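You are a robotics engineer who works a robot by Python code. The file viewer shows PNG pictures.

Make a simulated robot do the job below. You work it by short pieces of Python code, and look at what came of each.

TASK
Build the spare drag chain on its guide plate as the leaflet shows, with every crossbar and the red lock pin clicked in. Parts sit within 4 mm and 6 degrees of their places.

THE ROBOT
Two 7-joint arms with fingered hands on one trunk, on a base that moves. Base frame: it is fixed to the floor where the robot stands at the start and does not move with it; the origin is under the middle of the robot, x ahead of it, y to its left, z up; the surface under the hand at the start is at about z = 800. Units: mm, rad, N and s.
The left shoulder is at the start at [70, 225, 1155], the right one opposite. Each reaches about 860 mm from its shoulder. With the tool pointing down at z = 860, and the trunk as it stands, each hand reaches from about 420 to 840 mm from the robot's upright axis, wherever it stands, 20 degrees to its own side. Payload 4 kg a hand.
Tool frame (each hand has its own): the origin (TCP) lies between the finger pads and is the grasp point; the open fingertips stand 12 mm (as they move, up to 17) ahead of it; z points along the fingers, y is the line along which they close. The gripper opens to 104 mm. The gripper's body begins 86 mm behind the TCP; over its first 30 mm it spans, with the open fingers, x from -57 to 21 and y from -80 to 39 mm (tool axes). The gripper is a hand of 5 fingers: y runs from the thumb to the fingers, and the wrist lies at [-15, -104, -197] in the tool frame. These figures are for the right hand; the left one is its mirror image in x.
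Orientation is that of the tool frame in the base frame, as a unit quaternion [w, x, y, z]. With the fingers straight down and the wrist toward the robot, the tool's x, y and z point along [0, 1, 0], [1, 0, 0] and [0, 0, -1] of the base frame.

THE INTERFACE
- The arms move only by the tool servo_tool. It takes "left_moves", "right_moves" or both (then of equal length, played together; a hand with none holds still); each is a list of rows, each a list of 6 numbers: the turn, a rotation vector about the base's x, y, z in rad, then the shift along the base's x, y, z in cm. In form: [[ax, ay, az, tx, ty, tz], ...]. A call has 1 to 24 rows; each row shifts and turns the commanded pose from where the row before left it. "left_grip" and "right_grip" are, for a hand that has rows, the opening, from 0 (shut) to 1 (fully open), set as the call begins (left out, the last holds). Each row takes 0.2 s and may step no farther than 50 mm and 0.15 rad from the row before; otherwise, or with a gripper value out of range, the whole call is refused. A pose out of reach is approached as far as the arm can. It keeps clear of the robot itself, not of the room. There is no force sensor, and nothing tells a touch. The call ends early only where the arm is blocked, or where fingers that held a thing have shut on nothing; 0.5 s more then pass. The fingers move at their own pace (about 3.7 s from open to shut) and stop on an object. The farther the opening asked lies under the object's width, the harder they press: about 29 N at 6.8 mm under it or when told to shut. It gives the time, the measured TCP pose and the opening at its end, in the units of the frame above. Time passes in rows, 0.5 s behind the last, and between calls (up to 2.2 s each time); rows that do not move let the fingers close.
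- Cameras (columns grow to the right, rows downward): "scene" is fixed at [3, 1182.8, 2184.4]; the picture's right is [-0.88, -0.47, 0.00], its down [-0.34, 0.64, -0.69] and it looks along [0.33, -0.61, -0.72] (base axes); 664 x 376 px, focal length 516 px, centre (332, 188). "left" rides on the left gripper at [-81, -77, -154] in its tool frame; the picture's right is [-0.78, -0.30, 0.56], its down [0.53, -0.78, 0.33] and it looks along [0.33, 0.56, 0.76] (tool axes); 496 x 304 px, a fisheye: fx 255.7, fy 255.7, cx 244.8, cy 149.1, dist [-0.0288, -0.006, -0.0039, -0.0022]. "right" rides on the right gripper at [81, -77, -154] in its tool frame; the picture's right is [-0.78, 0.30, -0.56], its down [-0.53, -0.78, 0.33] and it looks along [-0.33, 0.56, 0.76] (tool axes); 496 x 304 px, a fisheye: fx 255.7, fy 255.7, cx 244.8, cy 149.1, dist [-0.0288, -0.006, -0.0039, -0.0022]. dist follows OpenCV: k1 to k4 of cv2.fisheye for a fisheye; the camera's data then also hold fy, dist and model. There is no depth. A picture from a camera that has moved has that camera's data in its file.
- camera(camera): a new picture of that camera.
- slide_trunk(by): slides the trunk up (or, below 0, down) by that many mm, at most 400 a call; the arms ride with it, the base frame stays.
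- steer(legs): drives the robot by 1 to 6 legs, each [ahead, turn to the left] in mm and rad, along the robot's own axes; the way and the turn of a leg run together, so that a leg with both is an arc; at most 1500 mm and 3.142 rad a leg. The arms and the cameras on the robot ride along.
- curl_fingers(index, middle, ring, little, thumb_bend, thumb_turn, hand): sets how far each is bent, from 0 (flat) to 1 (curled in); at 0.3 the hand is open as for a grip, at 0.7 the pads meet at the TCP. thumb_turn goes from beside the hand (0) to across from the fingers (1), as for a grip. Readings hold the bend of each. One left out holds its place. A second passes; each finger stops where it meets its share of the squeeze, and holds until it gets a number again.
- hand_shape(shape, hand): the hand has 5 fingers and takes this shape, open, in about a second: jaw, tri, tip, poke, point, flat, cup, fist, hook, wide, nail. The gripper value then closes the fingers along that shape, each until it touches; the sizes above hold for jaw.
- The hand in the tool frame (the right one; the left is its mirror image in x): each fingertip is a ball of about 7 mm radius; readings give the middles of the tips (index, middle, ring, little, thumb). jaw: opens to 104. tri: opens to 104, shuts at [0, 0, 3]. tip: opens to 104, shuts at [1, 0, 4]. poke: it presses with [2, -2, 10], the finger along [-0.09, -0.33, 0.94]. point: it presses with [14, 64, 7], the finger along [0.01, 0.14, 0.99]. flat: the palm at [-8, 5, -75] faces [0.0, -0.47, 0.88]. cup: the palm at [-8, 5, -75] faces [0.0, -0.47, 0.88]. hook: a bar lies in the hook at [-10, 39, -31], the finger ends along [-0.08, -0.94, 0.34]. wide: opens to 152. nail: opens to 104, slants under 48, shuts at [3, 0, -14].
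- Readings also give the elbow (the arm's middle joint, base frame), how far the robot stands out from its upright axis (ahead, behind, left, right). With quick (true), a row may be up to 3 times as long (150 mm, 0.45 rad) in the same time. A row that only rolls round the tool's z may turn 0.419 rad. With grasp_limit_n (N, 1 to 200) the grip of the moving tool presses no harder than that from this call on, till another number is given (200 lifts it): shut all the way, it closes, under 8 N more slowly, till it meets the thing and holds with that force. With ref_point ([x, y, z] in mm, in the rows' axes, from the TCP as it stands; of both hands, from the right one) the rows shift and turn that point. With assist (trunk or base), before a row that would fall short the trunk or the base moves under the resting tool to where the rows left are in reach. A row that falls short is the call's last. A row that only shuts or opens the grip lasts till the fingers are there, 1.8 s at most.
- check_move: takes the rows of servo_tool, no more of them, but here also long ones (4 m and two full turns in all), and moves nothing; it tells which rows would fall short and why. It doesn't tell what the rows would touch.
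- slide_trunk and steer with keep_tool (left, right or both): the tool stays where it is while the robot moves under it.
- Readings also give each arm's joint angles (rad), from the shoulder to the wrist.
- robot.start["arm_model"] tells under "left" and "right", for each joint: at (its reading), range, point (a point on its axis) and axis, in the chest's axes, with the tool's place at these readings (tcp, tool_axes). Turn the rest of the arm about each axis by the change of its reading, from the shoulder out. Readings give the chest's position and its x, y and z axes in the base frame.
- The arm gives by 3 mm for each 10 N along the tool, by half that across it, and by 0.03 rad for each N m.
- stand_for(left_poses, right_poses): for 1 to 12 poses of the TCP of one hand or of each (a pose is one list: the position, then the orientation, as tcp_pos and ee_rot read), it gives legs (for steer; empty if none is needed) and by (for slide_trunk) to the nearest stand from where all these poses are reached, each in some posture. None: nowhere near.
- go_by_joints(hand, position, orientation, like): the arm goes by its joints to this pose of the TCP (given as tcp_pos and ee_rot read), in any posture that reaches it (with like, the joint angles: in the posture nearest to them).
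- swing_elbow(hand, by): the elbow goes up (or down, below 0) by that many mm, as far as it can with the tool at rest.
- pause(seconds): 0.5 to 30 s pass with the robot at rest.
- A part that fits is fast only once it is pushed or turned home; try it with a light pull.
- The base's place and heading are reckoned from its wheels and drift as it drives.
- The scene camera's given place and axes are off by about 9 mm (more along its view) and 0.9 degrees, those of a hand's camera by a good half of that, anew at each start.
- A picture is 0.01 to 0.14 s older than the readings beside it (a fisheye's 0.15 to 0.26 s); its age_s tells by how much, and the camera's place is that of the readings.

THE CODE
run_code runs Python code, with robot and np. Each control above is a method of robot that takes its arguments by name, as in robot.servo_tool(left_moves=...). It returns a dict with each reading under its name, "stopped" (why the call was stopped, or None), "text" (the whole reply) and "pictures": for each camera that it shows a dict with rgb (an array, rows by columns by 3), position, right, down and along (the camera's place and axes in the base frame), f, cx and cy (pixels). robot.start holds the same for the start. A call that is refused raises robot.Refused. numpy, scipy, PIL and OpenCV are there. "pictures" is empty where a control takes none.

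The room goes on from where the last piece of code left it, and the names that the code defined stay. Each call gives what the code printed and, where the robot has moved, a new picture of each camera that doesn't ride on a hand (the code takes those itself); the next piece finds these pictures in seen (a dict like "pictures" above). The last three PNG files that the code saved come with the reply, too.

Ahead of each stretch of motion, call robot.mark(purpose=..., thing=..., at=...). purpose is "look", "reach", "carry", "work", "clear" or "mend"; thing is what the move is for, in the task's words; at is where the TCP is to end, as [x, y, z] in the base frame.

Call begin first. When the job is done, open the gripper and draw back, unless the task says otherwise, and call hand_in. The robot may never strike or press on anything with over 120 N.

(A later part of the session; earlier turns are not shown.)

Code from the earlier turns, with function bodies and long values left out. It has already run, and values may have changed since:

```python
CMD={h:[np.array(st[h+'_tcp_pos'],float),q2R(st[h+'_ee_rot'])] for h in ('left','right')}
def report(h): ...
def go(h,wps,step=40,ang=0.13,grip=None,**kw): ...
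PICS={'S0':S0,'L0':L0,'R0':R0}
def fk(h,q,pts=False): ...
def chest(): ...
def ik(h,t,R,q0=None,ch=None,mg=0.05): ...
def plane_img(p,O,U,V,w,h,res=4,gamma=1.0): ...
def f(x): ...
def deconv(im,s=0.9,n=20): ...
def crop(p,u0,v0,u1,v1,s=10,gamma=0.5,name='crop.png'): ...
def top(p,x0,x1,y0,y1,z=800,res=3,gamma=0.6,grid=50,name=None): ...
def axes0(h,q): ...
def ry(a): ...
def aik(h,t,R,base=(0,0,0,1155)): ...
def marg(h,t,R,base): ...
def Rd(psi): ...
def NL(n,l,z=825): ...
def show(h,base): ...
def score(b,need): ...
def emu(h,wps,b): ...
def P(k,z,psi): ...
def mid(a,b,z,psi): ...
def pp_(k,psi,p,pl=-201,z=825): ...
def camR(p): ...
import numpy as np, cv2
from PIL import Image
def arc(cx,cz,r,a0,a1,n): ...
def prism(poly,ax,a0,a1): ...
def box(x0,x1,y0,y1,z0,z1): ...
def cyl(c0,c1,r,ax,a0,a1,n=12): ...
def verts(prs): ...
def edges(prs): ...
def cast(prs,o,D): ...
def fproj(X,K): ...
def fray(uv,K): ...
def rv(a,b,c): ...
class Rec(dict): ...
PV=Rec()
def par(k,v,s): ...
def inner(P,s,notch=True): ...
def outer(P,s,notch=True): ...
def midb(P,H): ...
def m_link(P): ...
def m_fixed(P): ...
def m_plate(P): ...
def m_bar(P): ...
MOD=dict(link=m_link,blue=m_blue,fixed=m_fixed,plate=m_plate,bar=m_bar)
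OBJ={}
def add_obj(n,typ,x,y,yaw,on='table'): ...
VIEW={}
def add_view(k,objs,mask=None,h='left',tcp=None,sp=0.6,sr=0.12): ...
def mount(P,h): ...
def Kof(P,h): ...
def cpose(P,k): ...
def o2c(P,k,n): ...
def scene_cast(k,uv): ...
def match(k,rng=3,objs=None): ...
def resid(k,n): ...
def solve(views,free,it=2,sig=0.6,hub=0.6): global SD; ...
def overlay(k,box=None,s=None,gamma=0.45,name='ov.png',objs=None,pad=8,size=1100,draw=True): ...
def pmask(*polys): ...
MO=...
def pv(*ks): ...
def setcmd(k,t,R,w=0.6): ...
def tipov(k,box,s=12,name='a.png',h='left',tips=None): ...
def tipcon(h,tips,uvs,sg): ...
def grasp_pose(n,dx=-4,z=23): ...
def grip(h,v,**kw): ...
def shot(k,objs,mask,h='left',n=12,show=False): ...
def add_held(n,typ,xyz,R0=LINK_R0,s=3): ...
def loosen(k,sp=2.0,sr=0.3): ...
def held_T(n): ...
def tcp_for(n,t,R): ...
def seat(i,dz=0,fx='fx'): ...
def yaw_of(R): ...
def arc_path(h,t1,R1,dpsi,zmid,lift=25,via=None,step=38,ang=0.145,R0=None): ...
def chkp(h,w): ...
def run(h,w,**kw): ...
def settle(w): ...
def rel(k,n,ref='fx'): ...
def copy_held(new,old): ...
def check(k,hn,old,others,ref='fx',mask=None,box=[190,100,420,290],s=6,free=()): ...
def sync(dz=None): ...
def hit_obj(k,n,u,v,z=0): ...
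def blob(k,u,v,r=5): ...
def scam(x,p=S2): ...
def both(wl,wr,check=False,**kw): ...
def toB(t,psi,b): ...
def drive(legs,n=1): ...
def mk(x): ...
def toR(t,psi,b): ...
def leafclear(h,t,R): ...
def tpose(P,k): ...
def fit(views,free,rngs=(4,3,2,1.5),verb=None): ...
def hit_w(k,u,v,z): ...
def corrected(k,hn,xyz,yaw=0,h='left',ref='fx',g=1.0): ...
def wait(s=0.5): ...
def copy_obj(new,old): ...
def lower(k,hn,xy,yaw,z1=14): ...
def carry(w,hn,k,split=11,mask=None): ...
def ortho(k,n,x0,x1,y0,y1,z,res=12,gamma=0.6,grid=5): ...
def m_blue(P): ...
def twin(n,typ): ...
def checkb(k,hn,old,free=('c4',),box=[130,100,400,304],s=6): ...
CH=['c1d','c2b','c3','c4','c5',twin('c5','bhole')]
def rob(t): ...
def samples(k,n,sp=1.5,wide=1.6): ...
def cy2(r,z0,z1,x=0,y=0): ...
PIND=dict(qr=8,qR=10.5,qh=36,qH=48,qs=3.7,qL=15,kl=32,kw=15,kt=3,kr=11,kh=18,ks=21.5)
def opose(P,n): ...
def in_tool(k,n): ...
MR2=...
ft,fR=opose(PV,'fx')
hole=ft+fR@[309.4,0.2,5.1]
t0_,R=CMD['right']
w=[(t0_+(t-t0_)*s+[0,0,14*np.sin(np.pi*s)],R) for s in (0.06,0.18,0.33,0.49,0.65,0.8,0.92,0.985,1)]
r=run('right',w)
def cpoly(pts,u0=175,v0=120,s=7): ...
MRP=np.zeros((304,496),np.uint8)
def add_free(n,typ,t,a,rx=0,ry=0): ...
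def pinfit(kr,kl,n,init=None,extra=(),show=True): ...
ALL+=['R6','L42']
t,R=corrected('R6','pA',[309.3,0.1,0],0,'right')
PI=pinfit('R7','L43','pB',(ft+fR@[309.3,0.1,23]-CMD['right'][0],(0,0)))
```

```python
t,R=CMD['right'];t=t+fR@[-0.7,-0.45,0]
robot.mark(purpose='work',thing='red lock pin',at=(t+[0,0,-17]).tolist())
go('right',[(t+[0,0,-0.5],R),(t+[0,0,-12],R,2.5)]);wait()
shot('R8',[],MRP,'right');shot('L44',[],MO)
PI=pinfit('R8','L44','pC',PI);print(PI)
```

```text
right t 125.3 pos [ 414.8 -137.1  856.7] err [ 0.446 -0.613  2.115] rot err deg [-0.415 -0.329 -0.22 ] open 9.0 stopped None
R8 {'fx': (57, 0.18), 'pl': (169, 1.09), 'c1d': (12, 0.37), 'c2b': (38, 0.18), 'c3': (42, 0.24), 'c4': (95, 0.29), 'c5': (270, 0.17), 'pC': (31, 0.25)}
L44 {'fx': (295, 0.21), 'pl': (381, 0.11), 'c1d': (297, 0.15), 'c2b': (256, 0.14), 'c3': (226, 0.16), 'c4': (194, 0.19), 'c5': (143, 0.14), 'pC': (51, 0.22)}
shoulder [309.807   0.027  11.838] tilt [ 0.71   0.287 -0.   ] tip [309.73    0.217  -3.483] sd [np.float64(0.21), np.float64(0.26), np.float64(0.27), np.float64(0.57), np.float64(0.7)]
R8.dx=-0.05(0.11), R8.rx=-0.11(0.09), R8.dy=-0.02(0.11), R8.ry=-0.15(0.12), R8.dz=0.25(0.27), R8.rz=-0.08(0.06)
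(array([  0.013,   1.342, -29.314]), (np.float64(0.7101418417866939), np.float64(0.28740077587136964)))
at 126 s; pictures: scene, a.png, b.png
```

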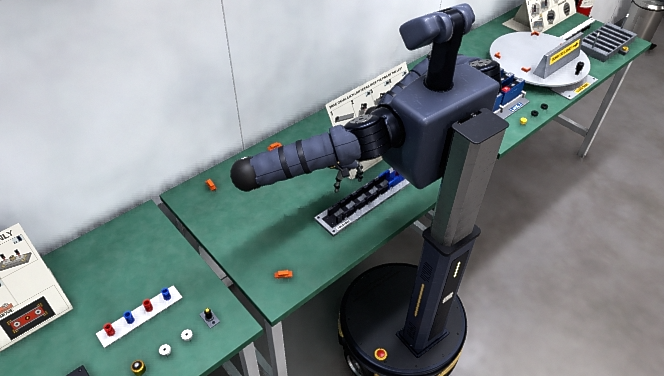

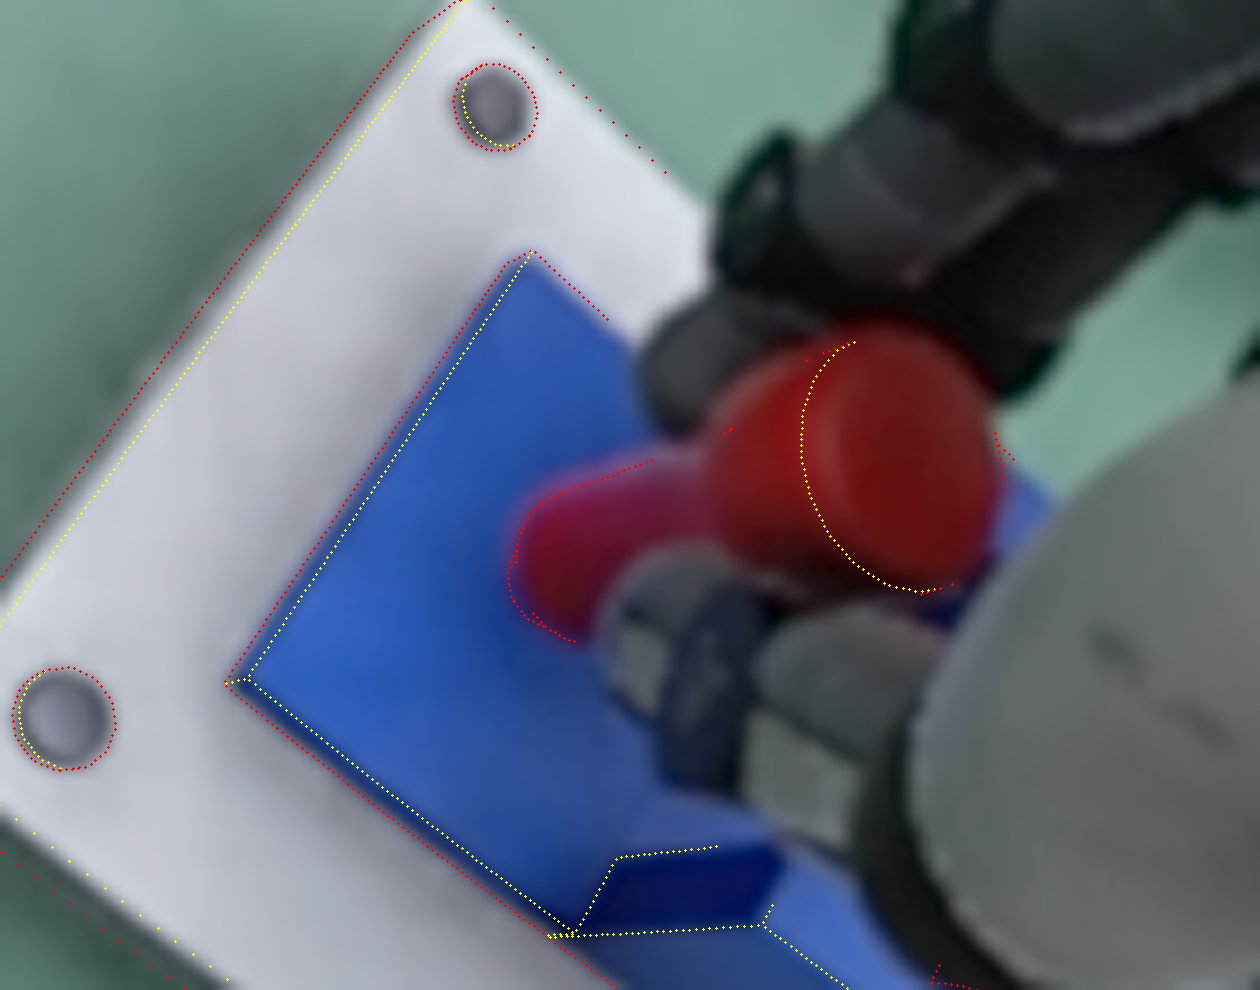

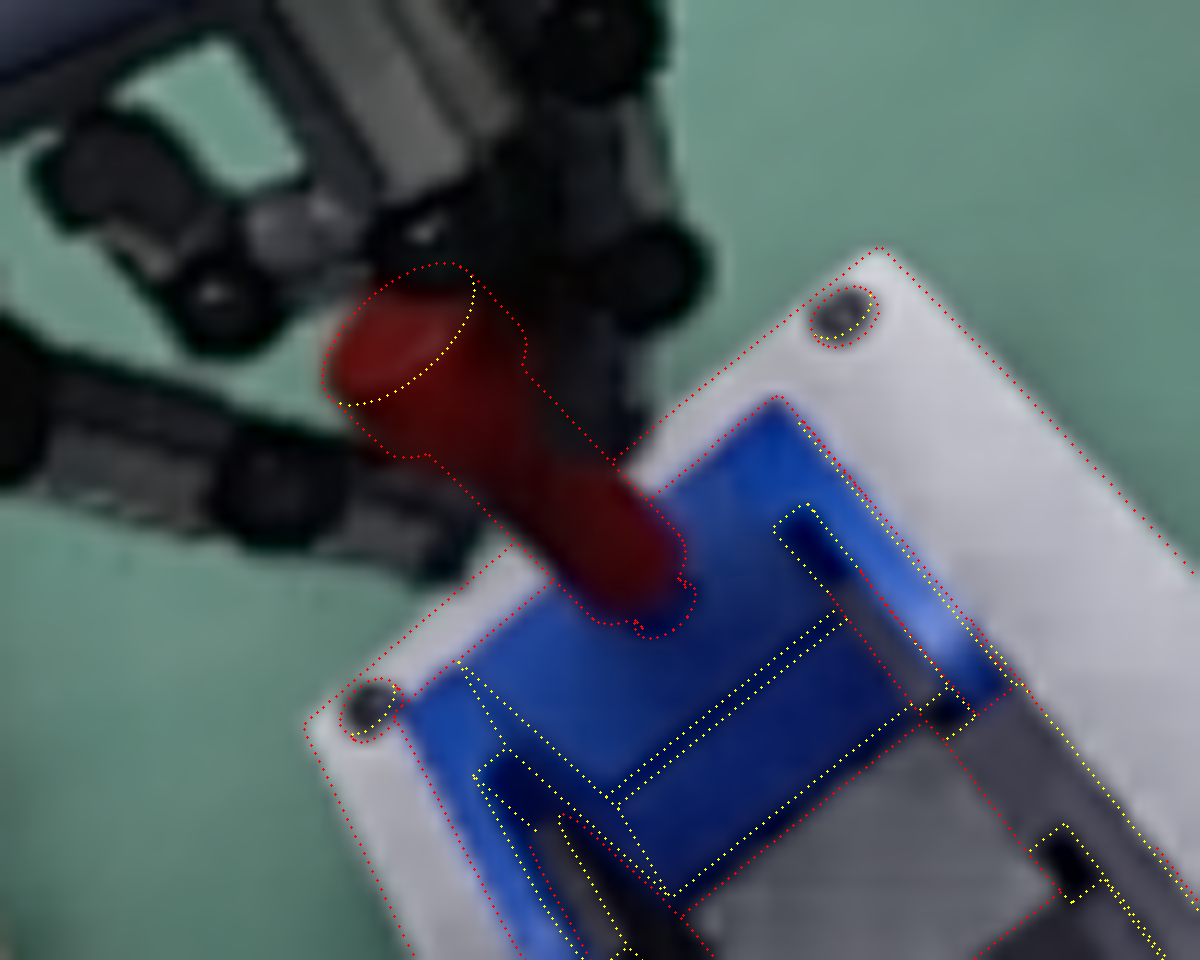

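```python
t,R=CMD['right'];t=t+fR@[-0.2,0,0]
r=go('right',[(t+[0,0,-7],R,2.4)]);wait();print(r['right_fingertips'])
shot('R9',[],MRP,'right');shot('L45',[],MO)
PI=pinfit('R9','L45','pD',(PI[0]+[0,0,2],PI[1]));print(PI)
```

```text
right t 126.8 pos [ 414.6 -137.3  852.7] err [ 0.175 -1.     5.115] rot err deg [-0.322 -0.26  -0.06 ] open 9.0 stopped None
[[7.1, 9.5, 2.7], [-10.1, 8.7, 2.8], [-24.8, -3.1, -65.8], [-36.4, -5.8, -70.4], [-0.4, -13.0, 2.2]]
R9 {'fx': (57, 0.13), 'pl': (163, 1.05), 'c1d': (10, 0.38), 'c2b': (27, 0.16), 'c3': (38, 0.2), 'c4': (97, 0.26), 'c5': (270, 0.2), 'pD': (45, 0.21)}
L45 {'fx': (296, 0.19), 'pl': (375, 0.12), 'c1d': (301, 0.14), 'c2b': (257, 0.14), 'c3': (225, 0.16), 'c4': (193, 0.19), 'c5': (133, 0.18), 'pD': (49, 0.18)}
shoulder [309.653   0.281   7.502] tilt [ 0.937 -0.368 -0.   ] tip [309.752   0.532  -7.818] sd [np.float64(0.19), np.float64(0.23), np.float64(0.26), np.float64(0.52), np.float64(0.62)]
R9.dx=0.50(0.11), R9.rx=-0.12(0.09), R9.dy=-0.21(0.11), R9.ry=-0.13(0.12), R9.dz=2.11(0.25), R9.rz=-0.01(0.06)
(array([  0.234,   1.208, -26.651]), (np.float64(0.9374514653981215), np.float64(-0.36830177276360876)))
at 127 s; pictures: scene, a.png, b.png
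```

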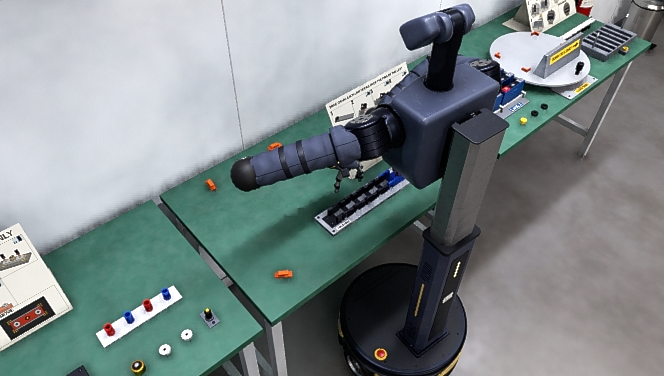

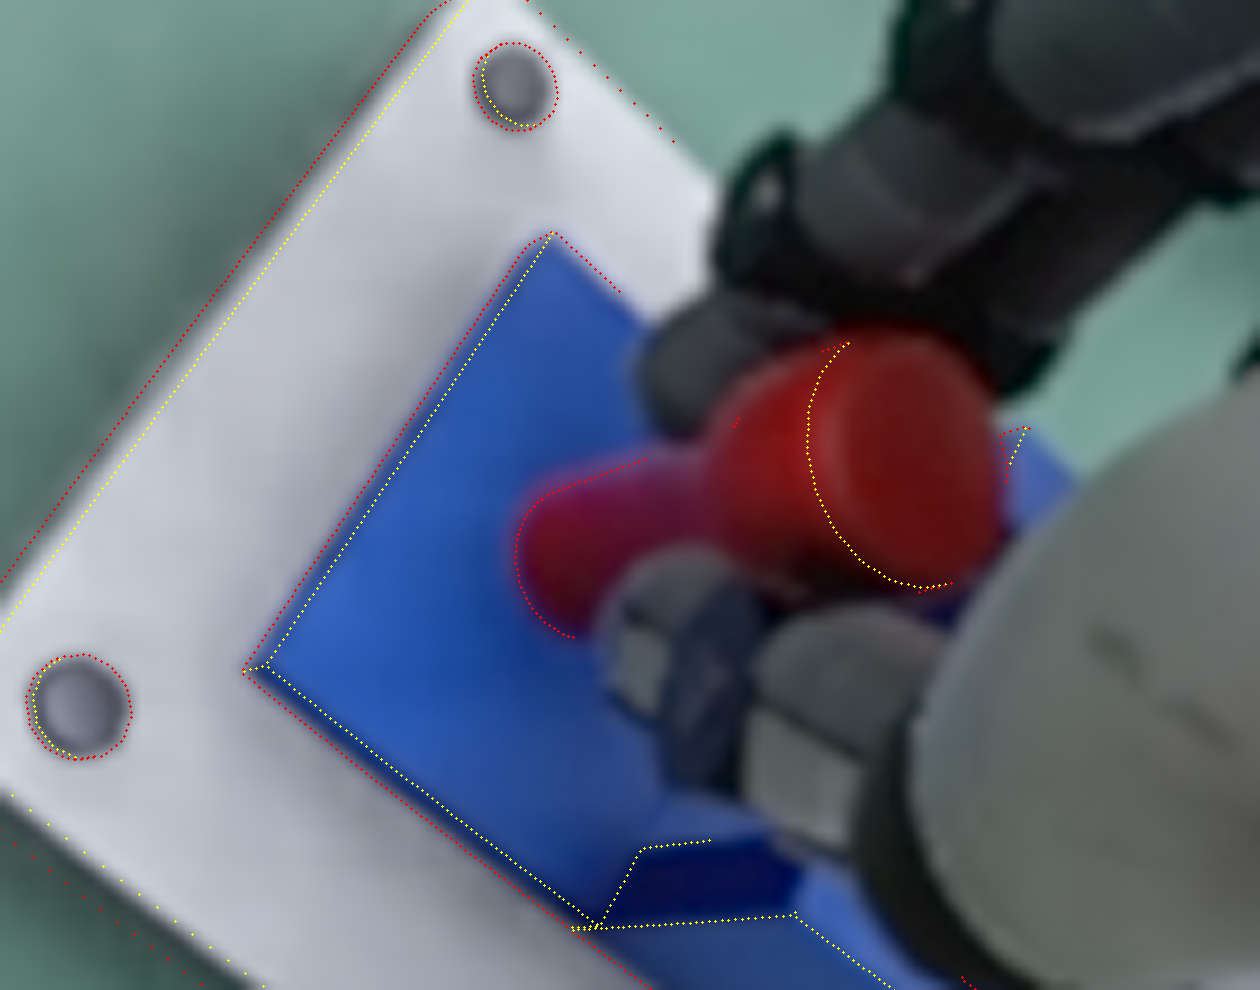

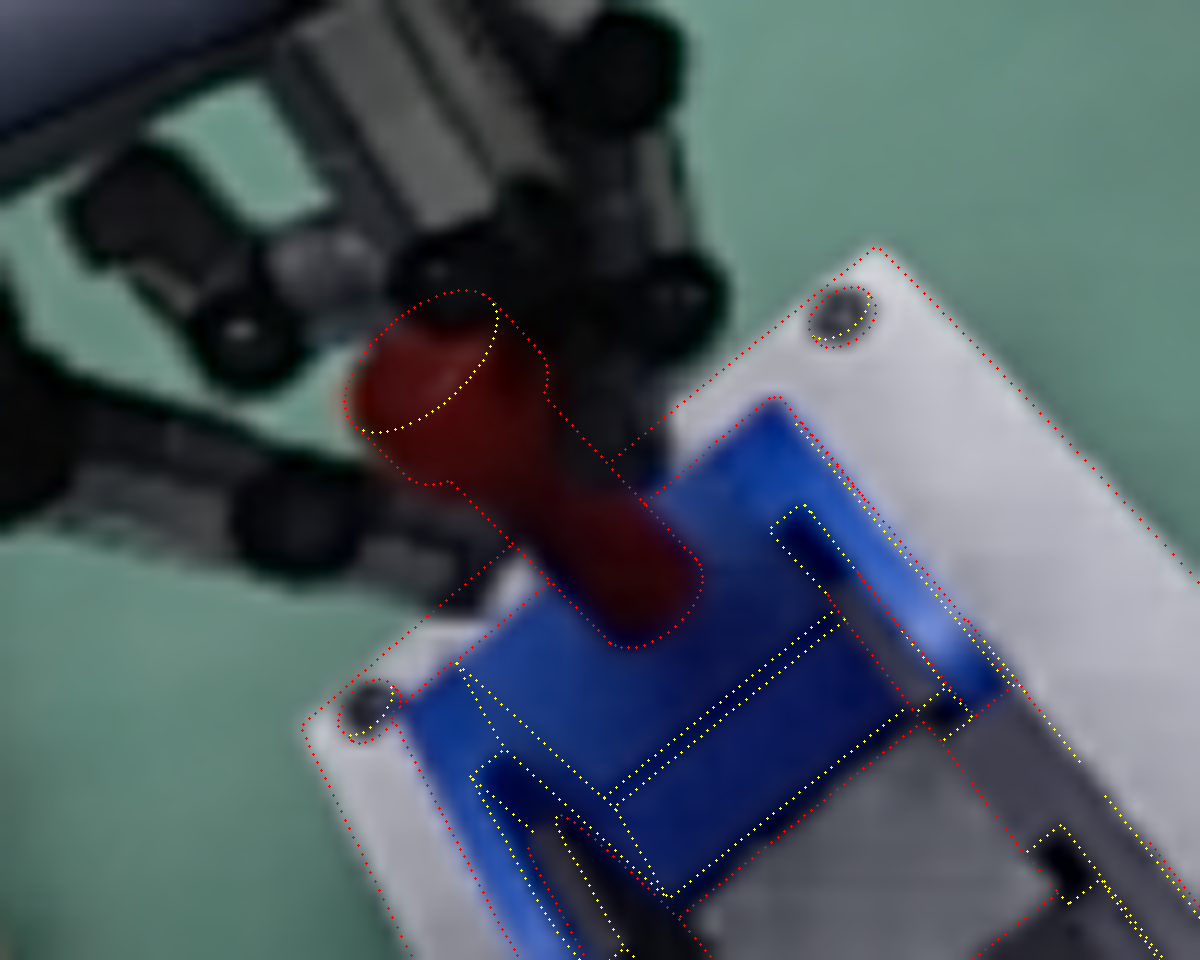

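```python
t,R=CMD['right']
r=go('right',[(t+[0,0,-3.5],R,1.8)]);wait();print(r['right_fingertips']);report('right')
shot('R10',[],MRP,'right');shot('L46',[],MO)
PI=pinfit('R10','L46','pE',(PI[0]+[0,0,2],PI[1]));print(PI)
```

```text
right t 127.8 pos [ 413.9 -135.3  848.8] err [-0.525  1.     4.715] rot err deg [-0.147 -0.112 -0.061] open 8.1 stopped None
[[7.1, 9.5, 2.7], [-8.7, 9.0, 3.9], [-24.8, -3.1, -65.8], [-36.4, -5.8, -70.4], [-1.0, -13.1, 2.8]]
right t 128.3 pos [ 414.  -135.4  848.7] err [-0.425  0.9    4.615] rot err deg [-0.234 -0.186 -0.06 ] open 8.1 stopped None
R10 {'fx': (57, 0.17), 'pl': (155, 1.01), 'c1d': (8, 0.29), 'c2b': (24, 0.2), 'c3': (35, 0.19), 'c4': (93, 0.24), 'c5': (277, 0.18), 'pE': (43, 0.29)}
L46 {'fx': (295, 0.2), 'pl': (375, 0.12), 'c1d': (302, 0.14), 'c2b': (254, 0.14), 'c3': (228, 0.18), 'c4': (189, 0.2), 'c5': (125, 0.18), 'pE': (43, 0.31)}
shoulder [309.512   0.063   5.042] tilt [ 0.914 -0.747 -0.   ] tip [309.712   0.307 -10.277] sd [np.float64(0.2), np.float64(0.27), np.float64(0.33), np.float64(0.59), np.float64(0.73)]
R10.dx=0.33(0.10), R10.rx=-0.01(0.10), R10.dy=0.48(0.11), R10.ry=-0.13(0.12), R10.dz=2.73(0.25), R10.rz=-0.04(0.06)
(array([  0.08 ,   1.418, -25.61 ]), (np.float64(0.9144431649503496), np.float64(-0.7471703458306175)))
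at 128 s; pictures: scene, a.png, b.png
```

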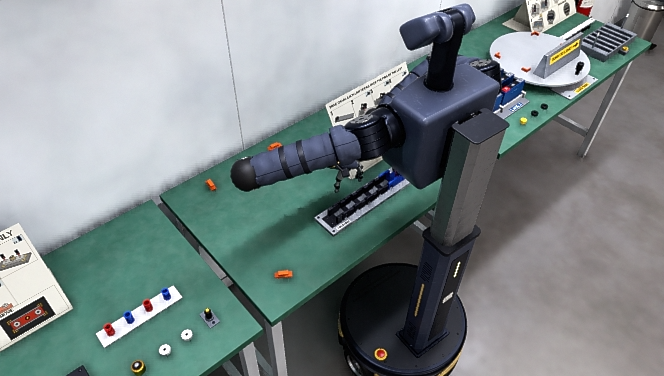

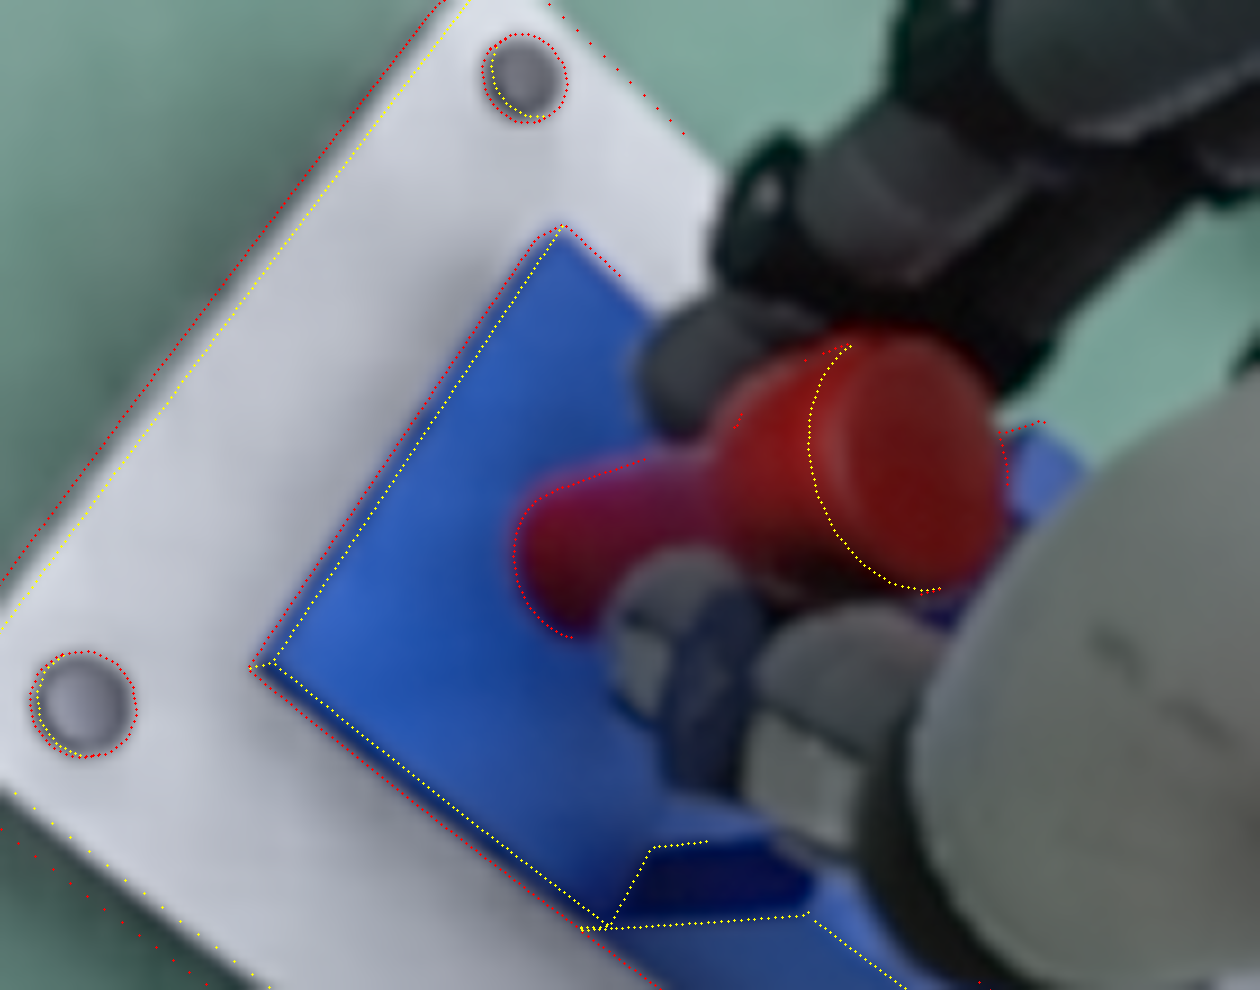

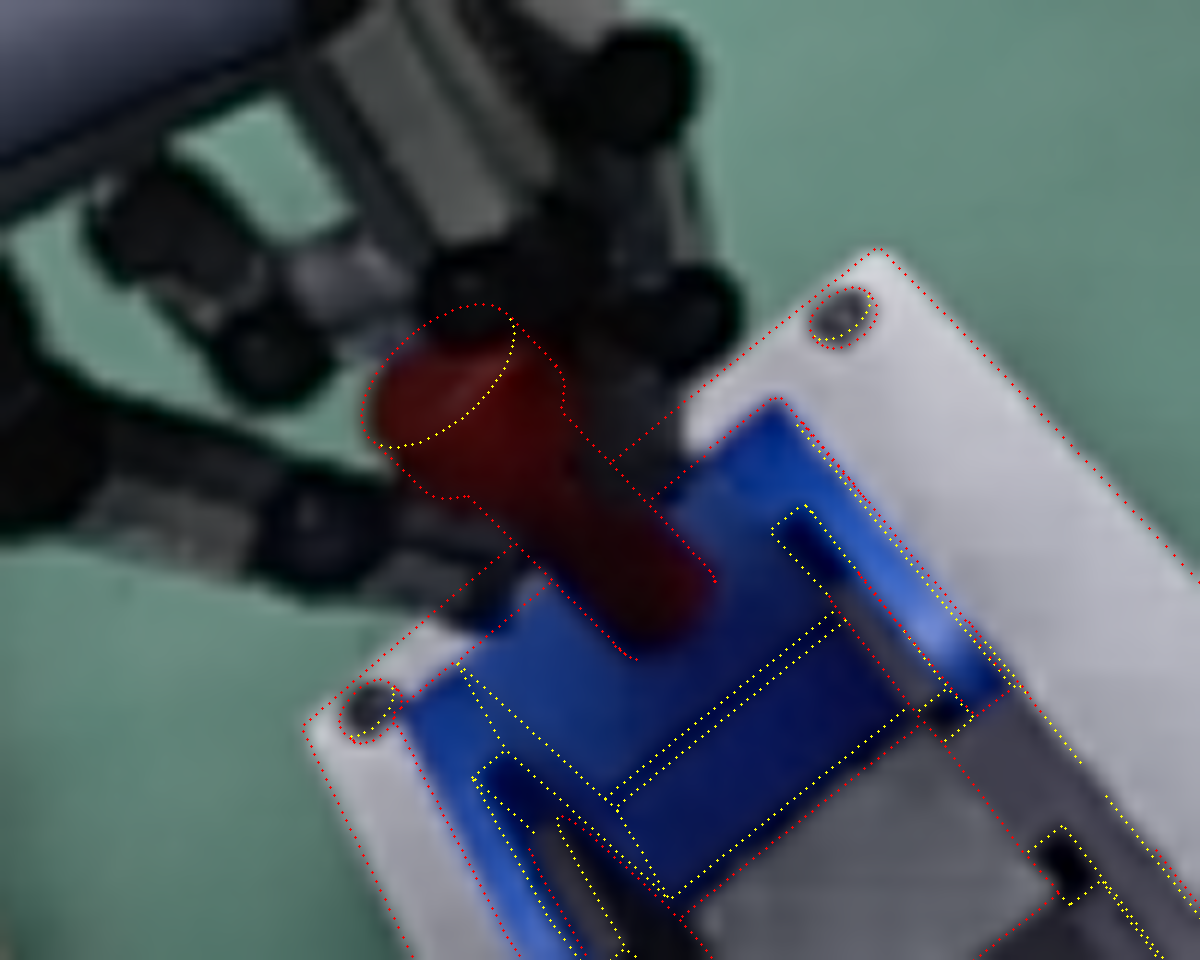

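```python
t,R=CMD['right']
r=go('right',[(t+[0,0,-2],R,2),(t+[0,0,-2],R)]);wait()
shot('R11',[],MRP,'right');shot('L47',[],MO)
PI=pinfit('R11','L47','pF',(PI[0]+[0,0,2.3],PI[1]),show=False);print(PI)
for k in ('R7','R8','R9','R10','R11'): print(k,tpose(PV,k)[0],VIEW[k]['cmd'][0])
```

```text
right t 129.0 pos [ 413.7 -135.6  848.3] err [-0.725  0.7    6.215] rot err deg [-0.234 -0.186 -0.06 ] open 8.4 stopped None
R11 {'fx': (57, 0.17), 'pl': (157, 0.91), 'c1d': (7, 0.09), 'c2b': (24, 0.17), 'c3': (35, 0.16), 'c4': (92, 0.24), 'c5': (271, 0.16), 'pF': (46, 0.19)}
L47 {'fx': (293, 0.19), 'pl': (373, 0.13), 'c1d': (299, 0.16), 'c2b': (258, 0.14), 'c3': (221, 0.15), 'c4': (192, 0.17), 'c5': (133, 0.2), 'pF': (46, 0.27)}
shoulder [309.585   0.101   5.193] tilt [ 1.282 -0.762 -0.   ] tip [309.788   0.444 -10.125] sd [np.float64(0.2), np.float64(0.27), np.float64(0.34), np.float64(0.65), np.float64(0.8)]
R11.dx=0.19(0.10), R11.rx=-0.00(0.10), R11.dy=0.52(0.11), R11.ry=-0.09(0.12), R11.dz=3.59(0.26), R11.rz=-0.06(0.06)
(array([  0.09 ,   1.336, -23.46 ]), (np.float64(1.2823437225803778), np.float64(-0.7620517207524858)))
R7 [ 414.935 -136.809  866.452] [ 414.526 -137.301  866.585]
R8 [ 414.274 -136.683  855.702] [ 414.354 -136.487  854.585]
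R9 [ 414.828 -136.212  850.975] [ 414.425 -136.3    847.585]
R10 [ 414.603 -135.748  848.423] [ 414.425 -136.3    844.085]
R11 [ 414.343 -135.788  847.932] [ 414.425 -136.3    842.085]
at 130 s; pictures: scene
```

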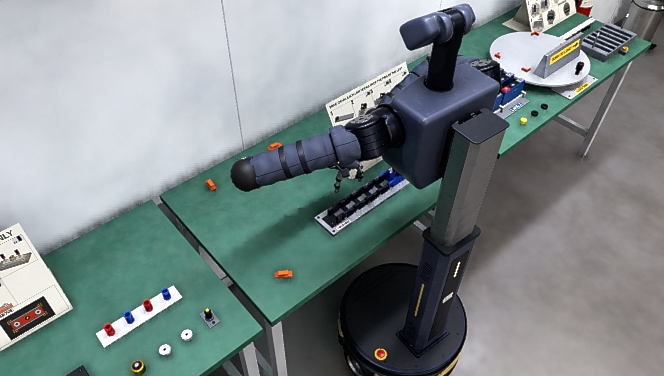

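```python
t,R=CMD['right']
r=go('right',[(np.r_[t[:2],851.2],R,3.1)]);wait()
shot('R12',[],MRP,'right');shot('L48',[],MO)
PI=pinfit('R12','L48','pG',(PI[0]+[0,0,-8],PI[1]),show=False);print(PI)
for k in ('R12',): print(k,tpose(PV,k)[0],VIEW[k]['cmd'][0])
```

```text
right t 130.6 pos [ 413.3 -136.1  850.4] err [-1.125  0.2   -0.8  ] rot err deg [-0.079 -0.192 -0.315] open 7.8 stopped None
R12 {'fx': (57, 0.23), 'pl': (165, 1.12), 'c1d': (9, 0.3), 'c2b': (30, 0.17), 'c3': (40, 0.24), 'c4': (92, 0.25), 'c5': (273, 0.19), 'pG': (55, 0.28)}
L48 {'fx': (296, 0.18), 'pl': (375, 0.12), 'c1d': (296, 0.15), 'c2b': (251, 0.15), 'c3': (221, 0.16), 'c4': (198, 0.17), 'c5': (135, 0.15), 'pG': (57, 0.33)}
shoulder [309.676   0.166   5.576] tilt [ 1.111 -1.125  0.   ] tip [309.977   0.463  -9.74 ] sd [np.float64(0.19), np.float64(0.23), np.float64(0.24), np.float64(0.5), np.float64(0.51)]
R12.dx=-0.17(0.10), R12.rx=-0.09(0.09), R12.dy=0.90(0.11), R12.ry=-0.08(0.12), R12.dz=-0.70(0.25), R12.rz=-0.06(0.06)
(array([  0.118,   1.228, -32.192]), (np.float64(1.1109000882408975), np.float64(-1.1245045562507268)))
R12 [ 414.088 -135.224  849.97 ] [ 414.425 -136.3    851.2  ]
at 131 s; pictures: scene
```

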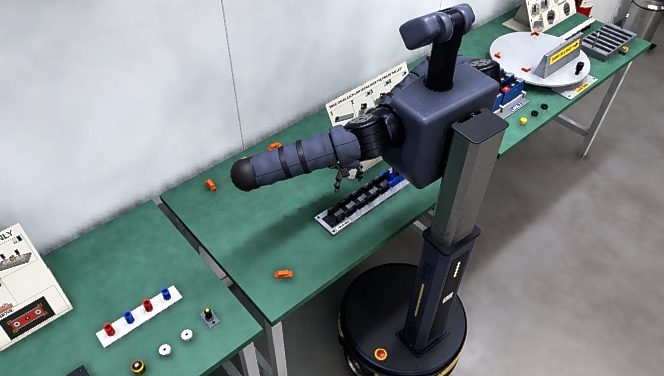

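```python
t,R=CMD['right']
r=go('right',[(np.r_[t[:2],848.5],R)])
robot.mark(purpose='clear',thing='red lock pin',at=[330,-280,930])
grip('right',0.42)
shot('R13',[],MR2,'right');shot('L49',[],MO)
PI=pinfit('R13','L49','pH',(PI[0]+[0,0,2.7],PI[1]));print(PI)
Image.fromarray(np.hstack([crop(PICS[k],210,30,260,80,8,0.55,None) for k in ('L45','L47','L48','L49')])).save('c.png')
```

```text
right t 131.8 pos [ 413.2 -136.3  850.2] err [-1.225 -0.     1.7  ] rot err deg [-0.161 -0.27  -0.153] open 8.5 stopped None
right t 133.5 pos [ 413.4 -135.8  848.9] err [-1.025  0.5    0.4  ] rot err deg [-0.24  -0.178 -0.31 ] open 43.1 stopped None
[[8.9, 28.9, 3.8], [-8.7, 29.0, 4.6], [-25.0, -8.2, -56.0], [-35.8, -7.4, -62.1], [-0.3, -31.2, 2.6]]
R13 {'fx': (57, 0.21), 'pl': (158, 1.1), 'c2b': (39, 0.2), 'c3': (78, 0.22), 'c4': (78, 0.23), 'c5': (167, 0.21), 'pH': (101, 0.27)}
L49 {'fx': (291, 0.19), 'pl': (376, 0.14), 'c1d': (298, 0.14), 'c2b': (259, 0.14), 'c3': (227, 0.15), 'c4': (195, 0.18), 'c5': (138, 0.19), 'pH': (67, 0.35)}
shoulder [309.483  -0.03    5.512] tilt [ 0.93  -0.936 -0.   ] tip [309.733   0.219  -9.806] sd [np.float64(0.17), np.float64(0.22), np.float64(0.24), np.float64(0.37), np.float64(0.36)]
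R13.dx=-0.04(0.11), R13.rx=-0.18(0.10), R13.dy=0.62(0.11), R13.ry=-0.04(0.13), R13.dz=0.57(0.25), R13.rz=-0.08(0.06)
(array([  0.004,   1.478, -29.556]), (np.float64(0.9299422875747253), np.float64(-0.9359187898134215)))
at 133 s; pictures: scene, a.png, b.png, c.png
```

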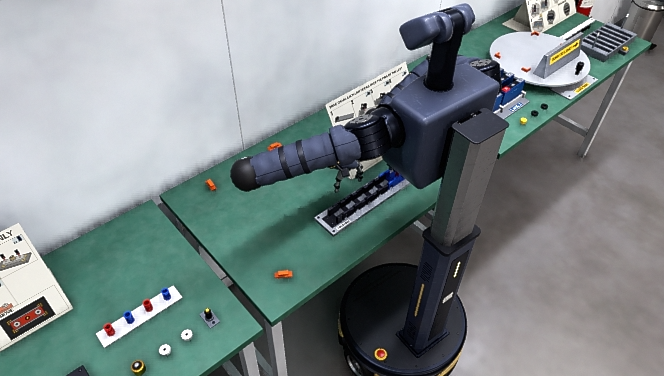

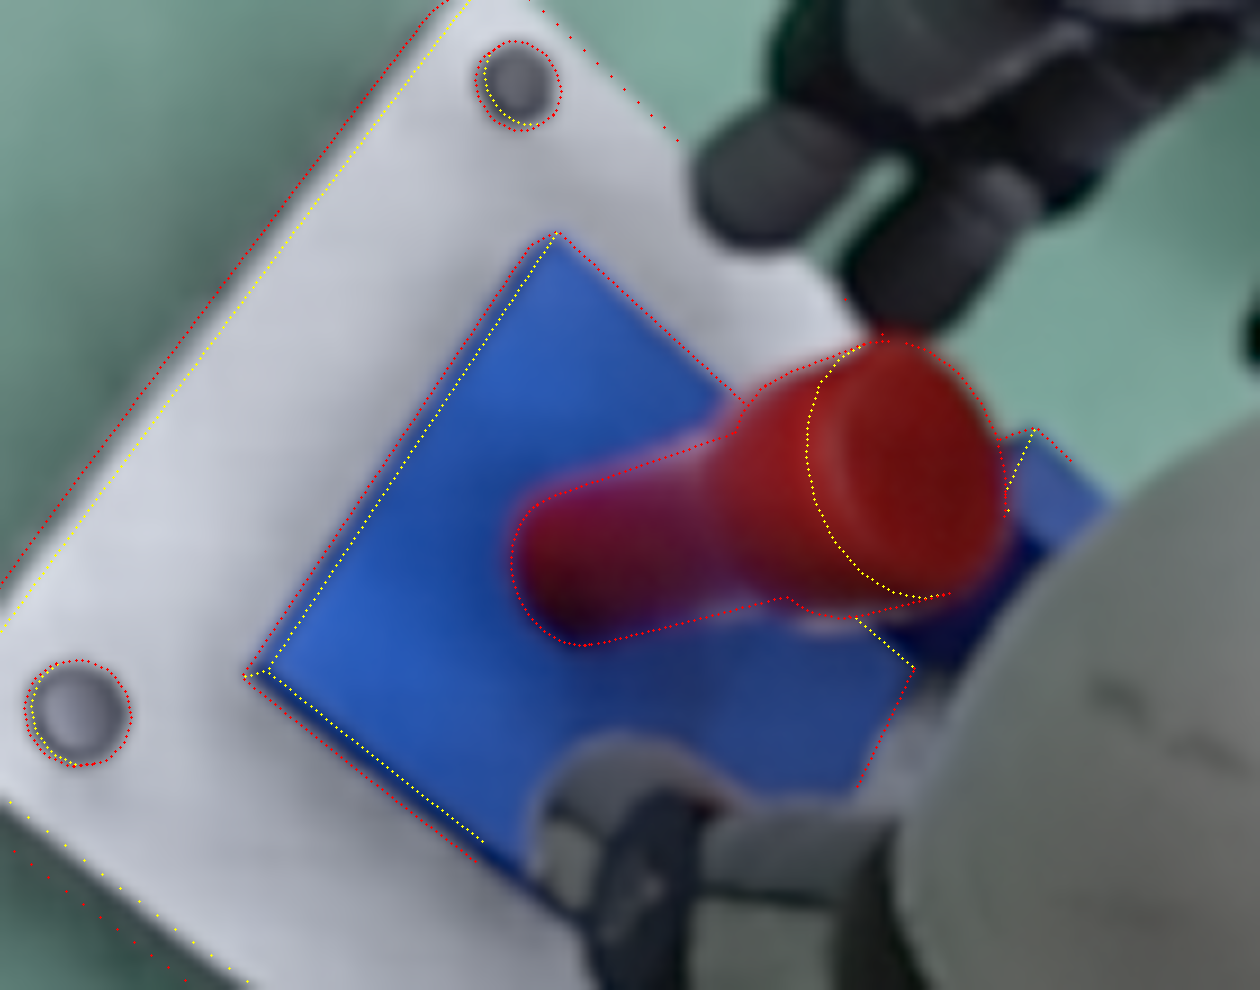

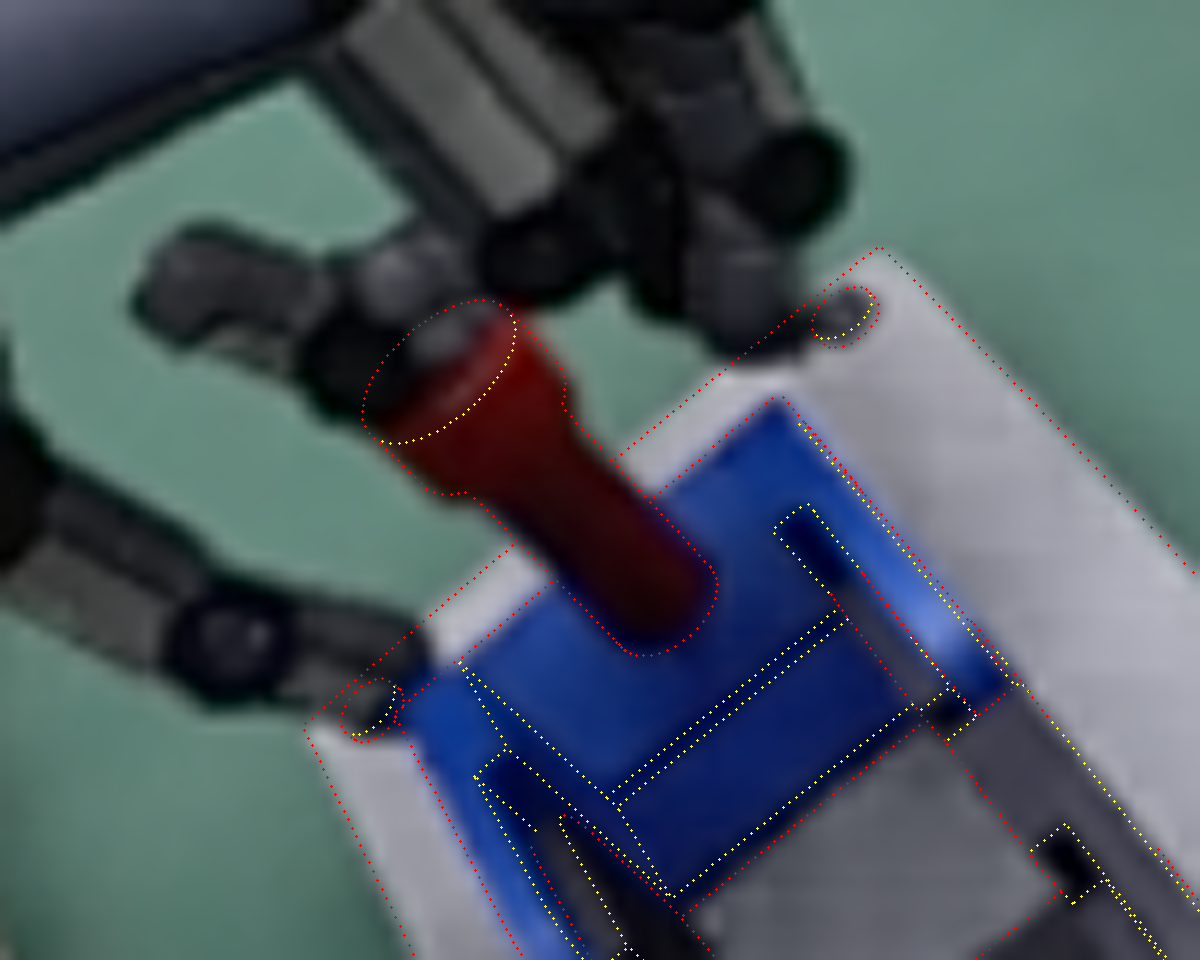

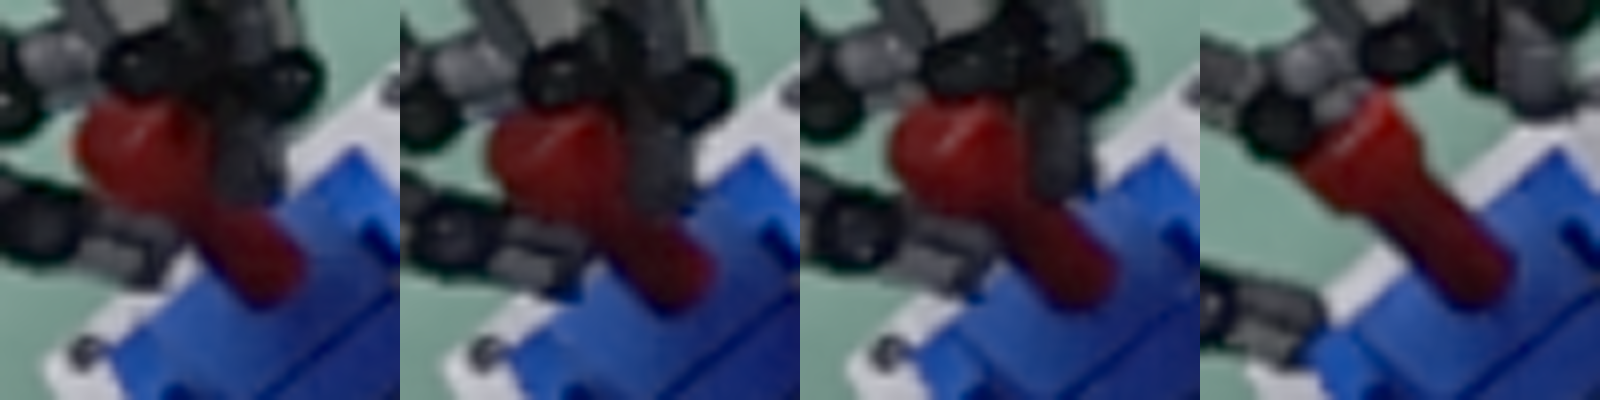

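```python
for k,v in dict(cz0=7,cz1=12,crz=22,cpl=17,cpw=8,cpi=14).items(): par(k,v,2)
def m_bar(P): return [box(-P['cw'],P['cw'],-P['cl'],P['cl'],P['cz0'],P['cz1']),box(-P['crw'],P['crw'],-P['crl'],P['crl'],P['cz1'],P['crz'])]+[box(-P['cpw'],P['cpw'],s*P['cpi'],s*P['cpl'],0,P['cz0']) for s in (1,-1)]
MOD['bar']=m_bar
BD=['cl','cw','cz0','cz1','crl','crw','crz','cpl','cpw','cpi']
VIEW['L21']['objs']=['h3','o4'];VIEW['L7']['objs'].append('o1');ALL.append('L21')
BV=['L1','L3','L7','L12','L21','L26','L27','L33','R0']
fit(BV,lambda q:q in BD or q.split('.')[0] in('o1','o2','o3','o4'),(4,3,2,1.5,1.5),verb=BV);pv(*BD);pv('o1.','o2.','o3.','o4.')
def pad(im,h,w): o=np.zeros((h,w,3),np.uint8);o[:min(h,im.shape[0]),:min(w,im.shape[1])]=im[:h,:w];return o
Image.fromarray(np.vstack([np.hstack([pad(overlay(k,None,None,0.7,None,[n],size=480,draw=d),480,480) for k,n in (('L21','o4'),('L27','o2'),('L33','o3'),('L7','o1'))]) for d in (False,True)])).save('a.png')
```

```text
L1 {'fx': (218, 0.13), 'pl': (109, 0.18), 'l1': (261, 0.16), 'l2': (112, 0.18), 'l4': (124, 0.22), 'bl': (169, 0.19), 'o1': (64, 0.24), 'bl_H': (24, 0.4)}
L3 {'fx': (302, 0.12), 'pl': (124, 0.19), 'l1': (317, 0.15), 'l2': (89, 0.17), 'l4': (118, 0.21), 'bl': (178, 0.21), 'o1': (49, 0.25), 'bl_H': (24, 0.12)}
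L7 {'fx': (388, 0.16), 'pl': (181, 0.1), 'h1b': (308, 0.2), 'o1': (33, 0.31)}
L12 {'fx': (286, 0.17), 'pl': (179, 0.09), 'c1': (276, 0.15), 'o1': (80, 0.13), 'fx_H': (24, 0.12)}
L21 {'h3': (138, 0.69), 'o4': (114, 0.15)}
L26 {'l4': (341, 0.18), 'o2': (172, 0.21), 'o3': (5, 0.08)}
L27 {'h4': (167, 0.18), 'o2': (236, 0.18)}
L33 {'bl2': (351, 0.23), 'o2': (75, 0.32), 'o3': (96, 0.41), 'bl2_H': (48, 0.2)}
R0 {'fx': (175, 0.21), 'pl': (316, 0.17), 'l2': (223, 0.29), 'l3': (125, 0.19), 'bl': (144, 0.16), 'o3': (35, 0.4), 'o4': (55, 0.45)}
cl=27.10(0.09), cw=9.02(0.07), cz0=8.36(0.25), cz1=12.15(0.22), crl=15.74(0.13), crw=6.87(0.06), crz=21.74(0.21), cpl=17.36(0.30), cpw=7.95(0.17), cpi=13.27(0.23)
o1.x=561.14(0.16), o1.y=434.63(0.18), o1.a=125.05(0.44), o3.x=939.40(0.29), o3.y=95.30(0.36), o3.a=25.37(0.60), o4.x=906.27(0.24), o4.y=-64.21(0.21), o4.a=-30.66(0.61), o2.x=1000.45(0.13), o2.y=225.99(0.06), o2.a=62.57(0.17)
at 133 s; pictures: a.png
```

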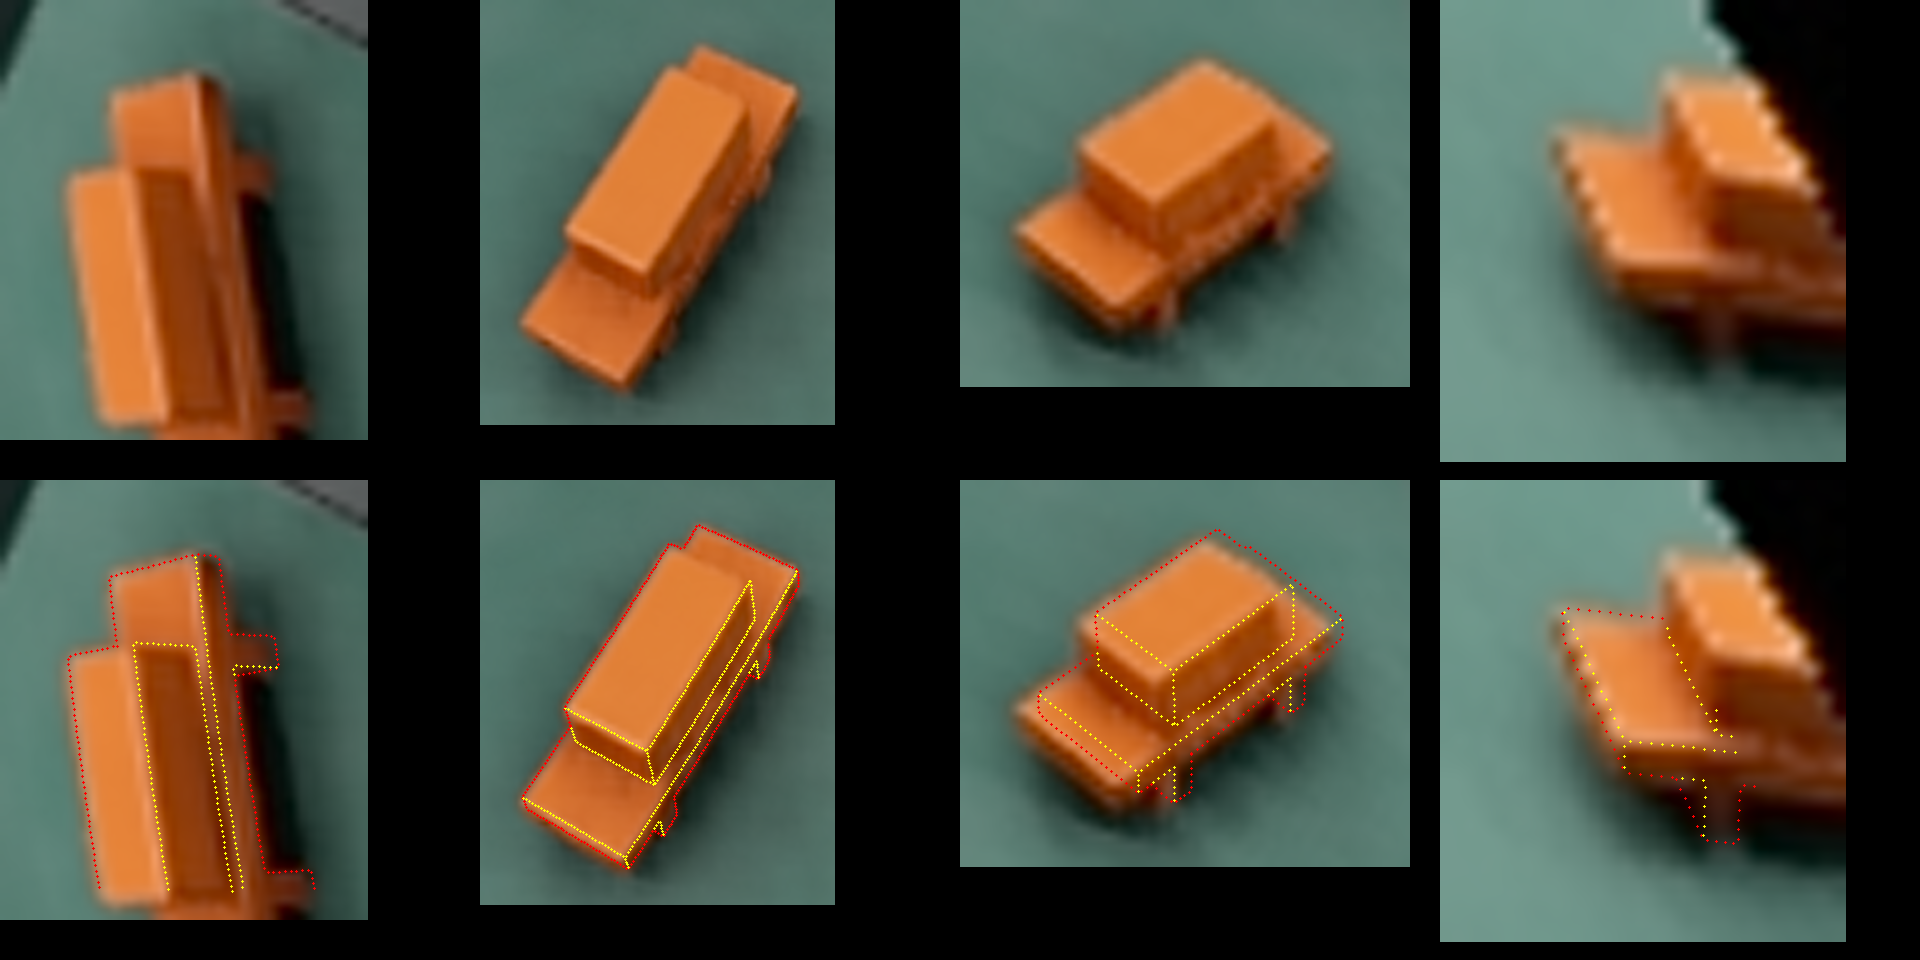

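```python
def bar_grasp(n,psi,z=21.2):
    t,R=opose(PV,n);a=PV[n+'.a'];a+=180*np.round((psi-a)/180);return t+[0,0,z],Rd(a)
t,R=bar_grasp('o1',-55)
wl=arc_path('left',t+[0,0,44],R,60,895,lift=0)+[(t+[0,0,40],R)]
tr,Rr=CMD['right']
wr=[(tr+[0,0,10],Rr),(tr+[0,0,30],Rr),(tr+[-3,-8,50],Rr),([335,-300,925],Rr,30)]
print([round(leafclear('left',*a[:2])) for a in wl],[round(leafclear('right',*a[:2])) for a in wr]);assert chkp('left',wl) and chkp('right',wr)
robot.mark(purpose='reach',thing='first crossbar',at=t.tolist())
r=both(wl,wr,left_grip=0.38);wait();print(r['left_fingertips'],r['left_joint angles'])
copy_obj('o1b','o1');shot('L50',['o1b'],None,show=True)
overlay('L50',[190,120,340,280],7,name='a.png',gamma=0.7);
```

```text
[59, 90, 127, 165, 203, 237, 271, 306, 341, 377, 413, 435, 434] [59, 68, 78, 104]
13 every row is in reach
4 every row is in reach
left t 136.6 pos [559.6 434.1 861.9] err [-1.535 -0.53   1.068] rot err deg [ 0.063 -0.581  0.116] open 38.0 stopped None
right t 136.6 pos [ 333.1 -300.5  925.7] err [-1.9 -0.5  0.7] rot err deg [-0.239 -0.182 -0.222] open 43.1 stopped None
[[-8.9, 26.7, 4.0], [9.2, 27.1, 4.3], [24.4, -7.0, -55.8], [37.2, -8.4, -62.3], [0.1, -28.2, 2.6]] [0.108, 1.871, -1.737, 1.944, 1.129, 0.658, -0.161]
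at 137 s; pictures: scene, L50.png, a.png
```

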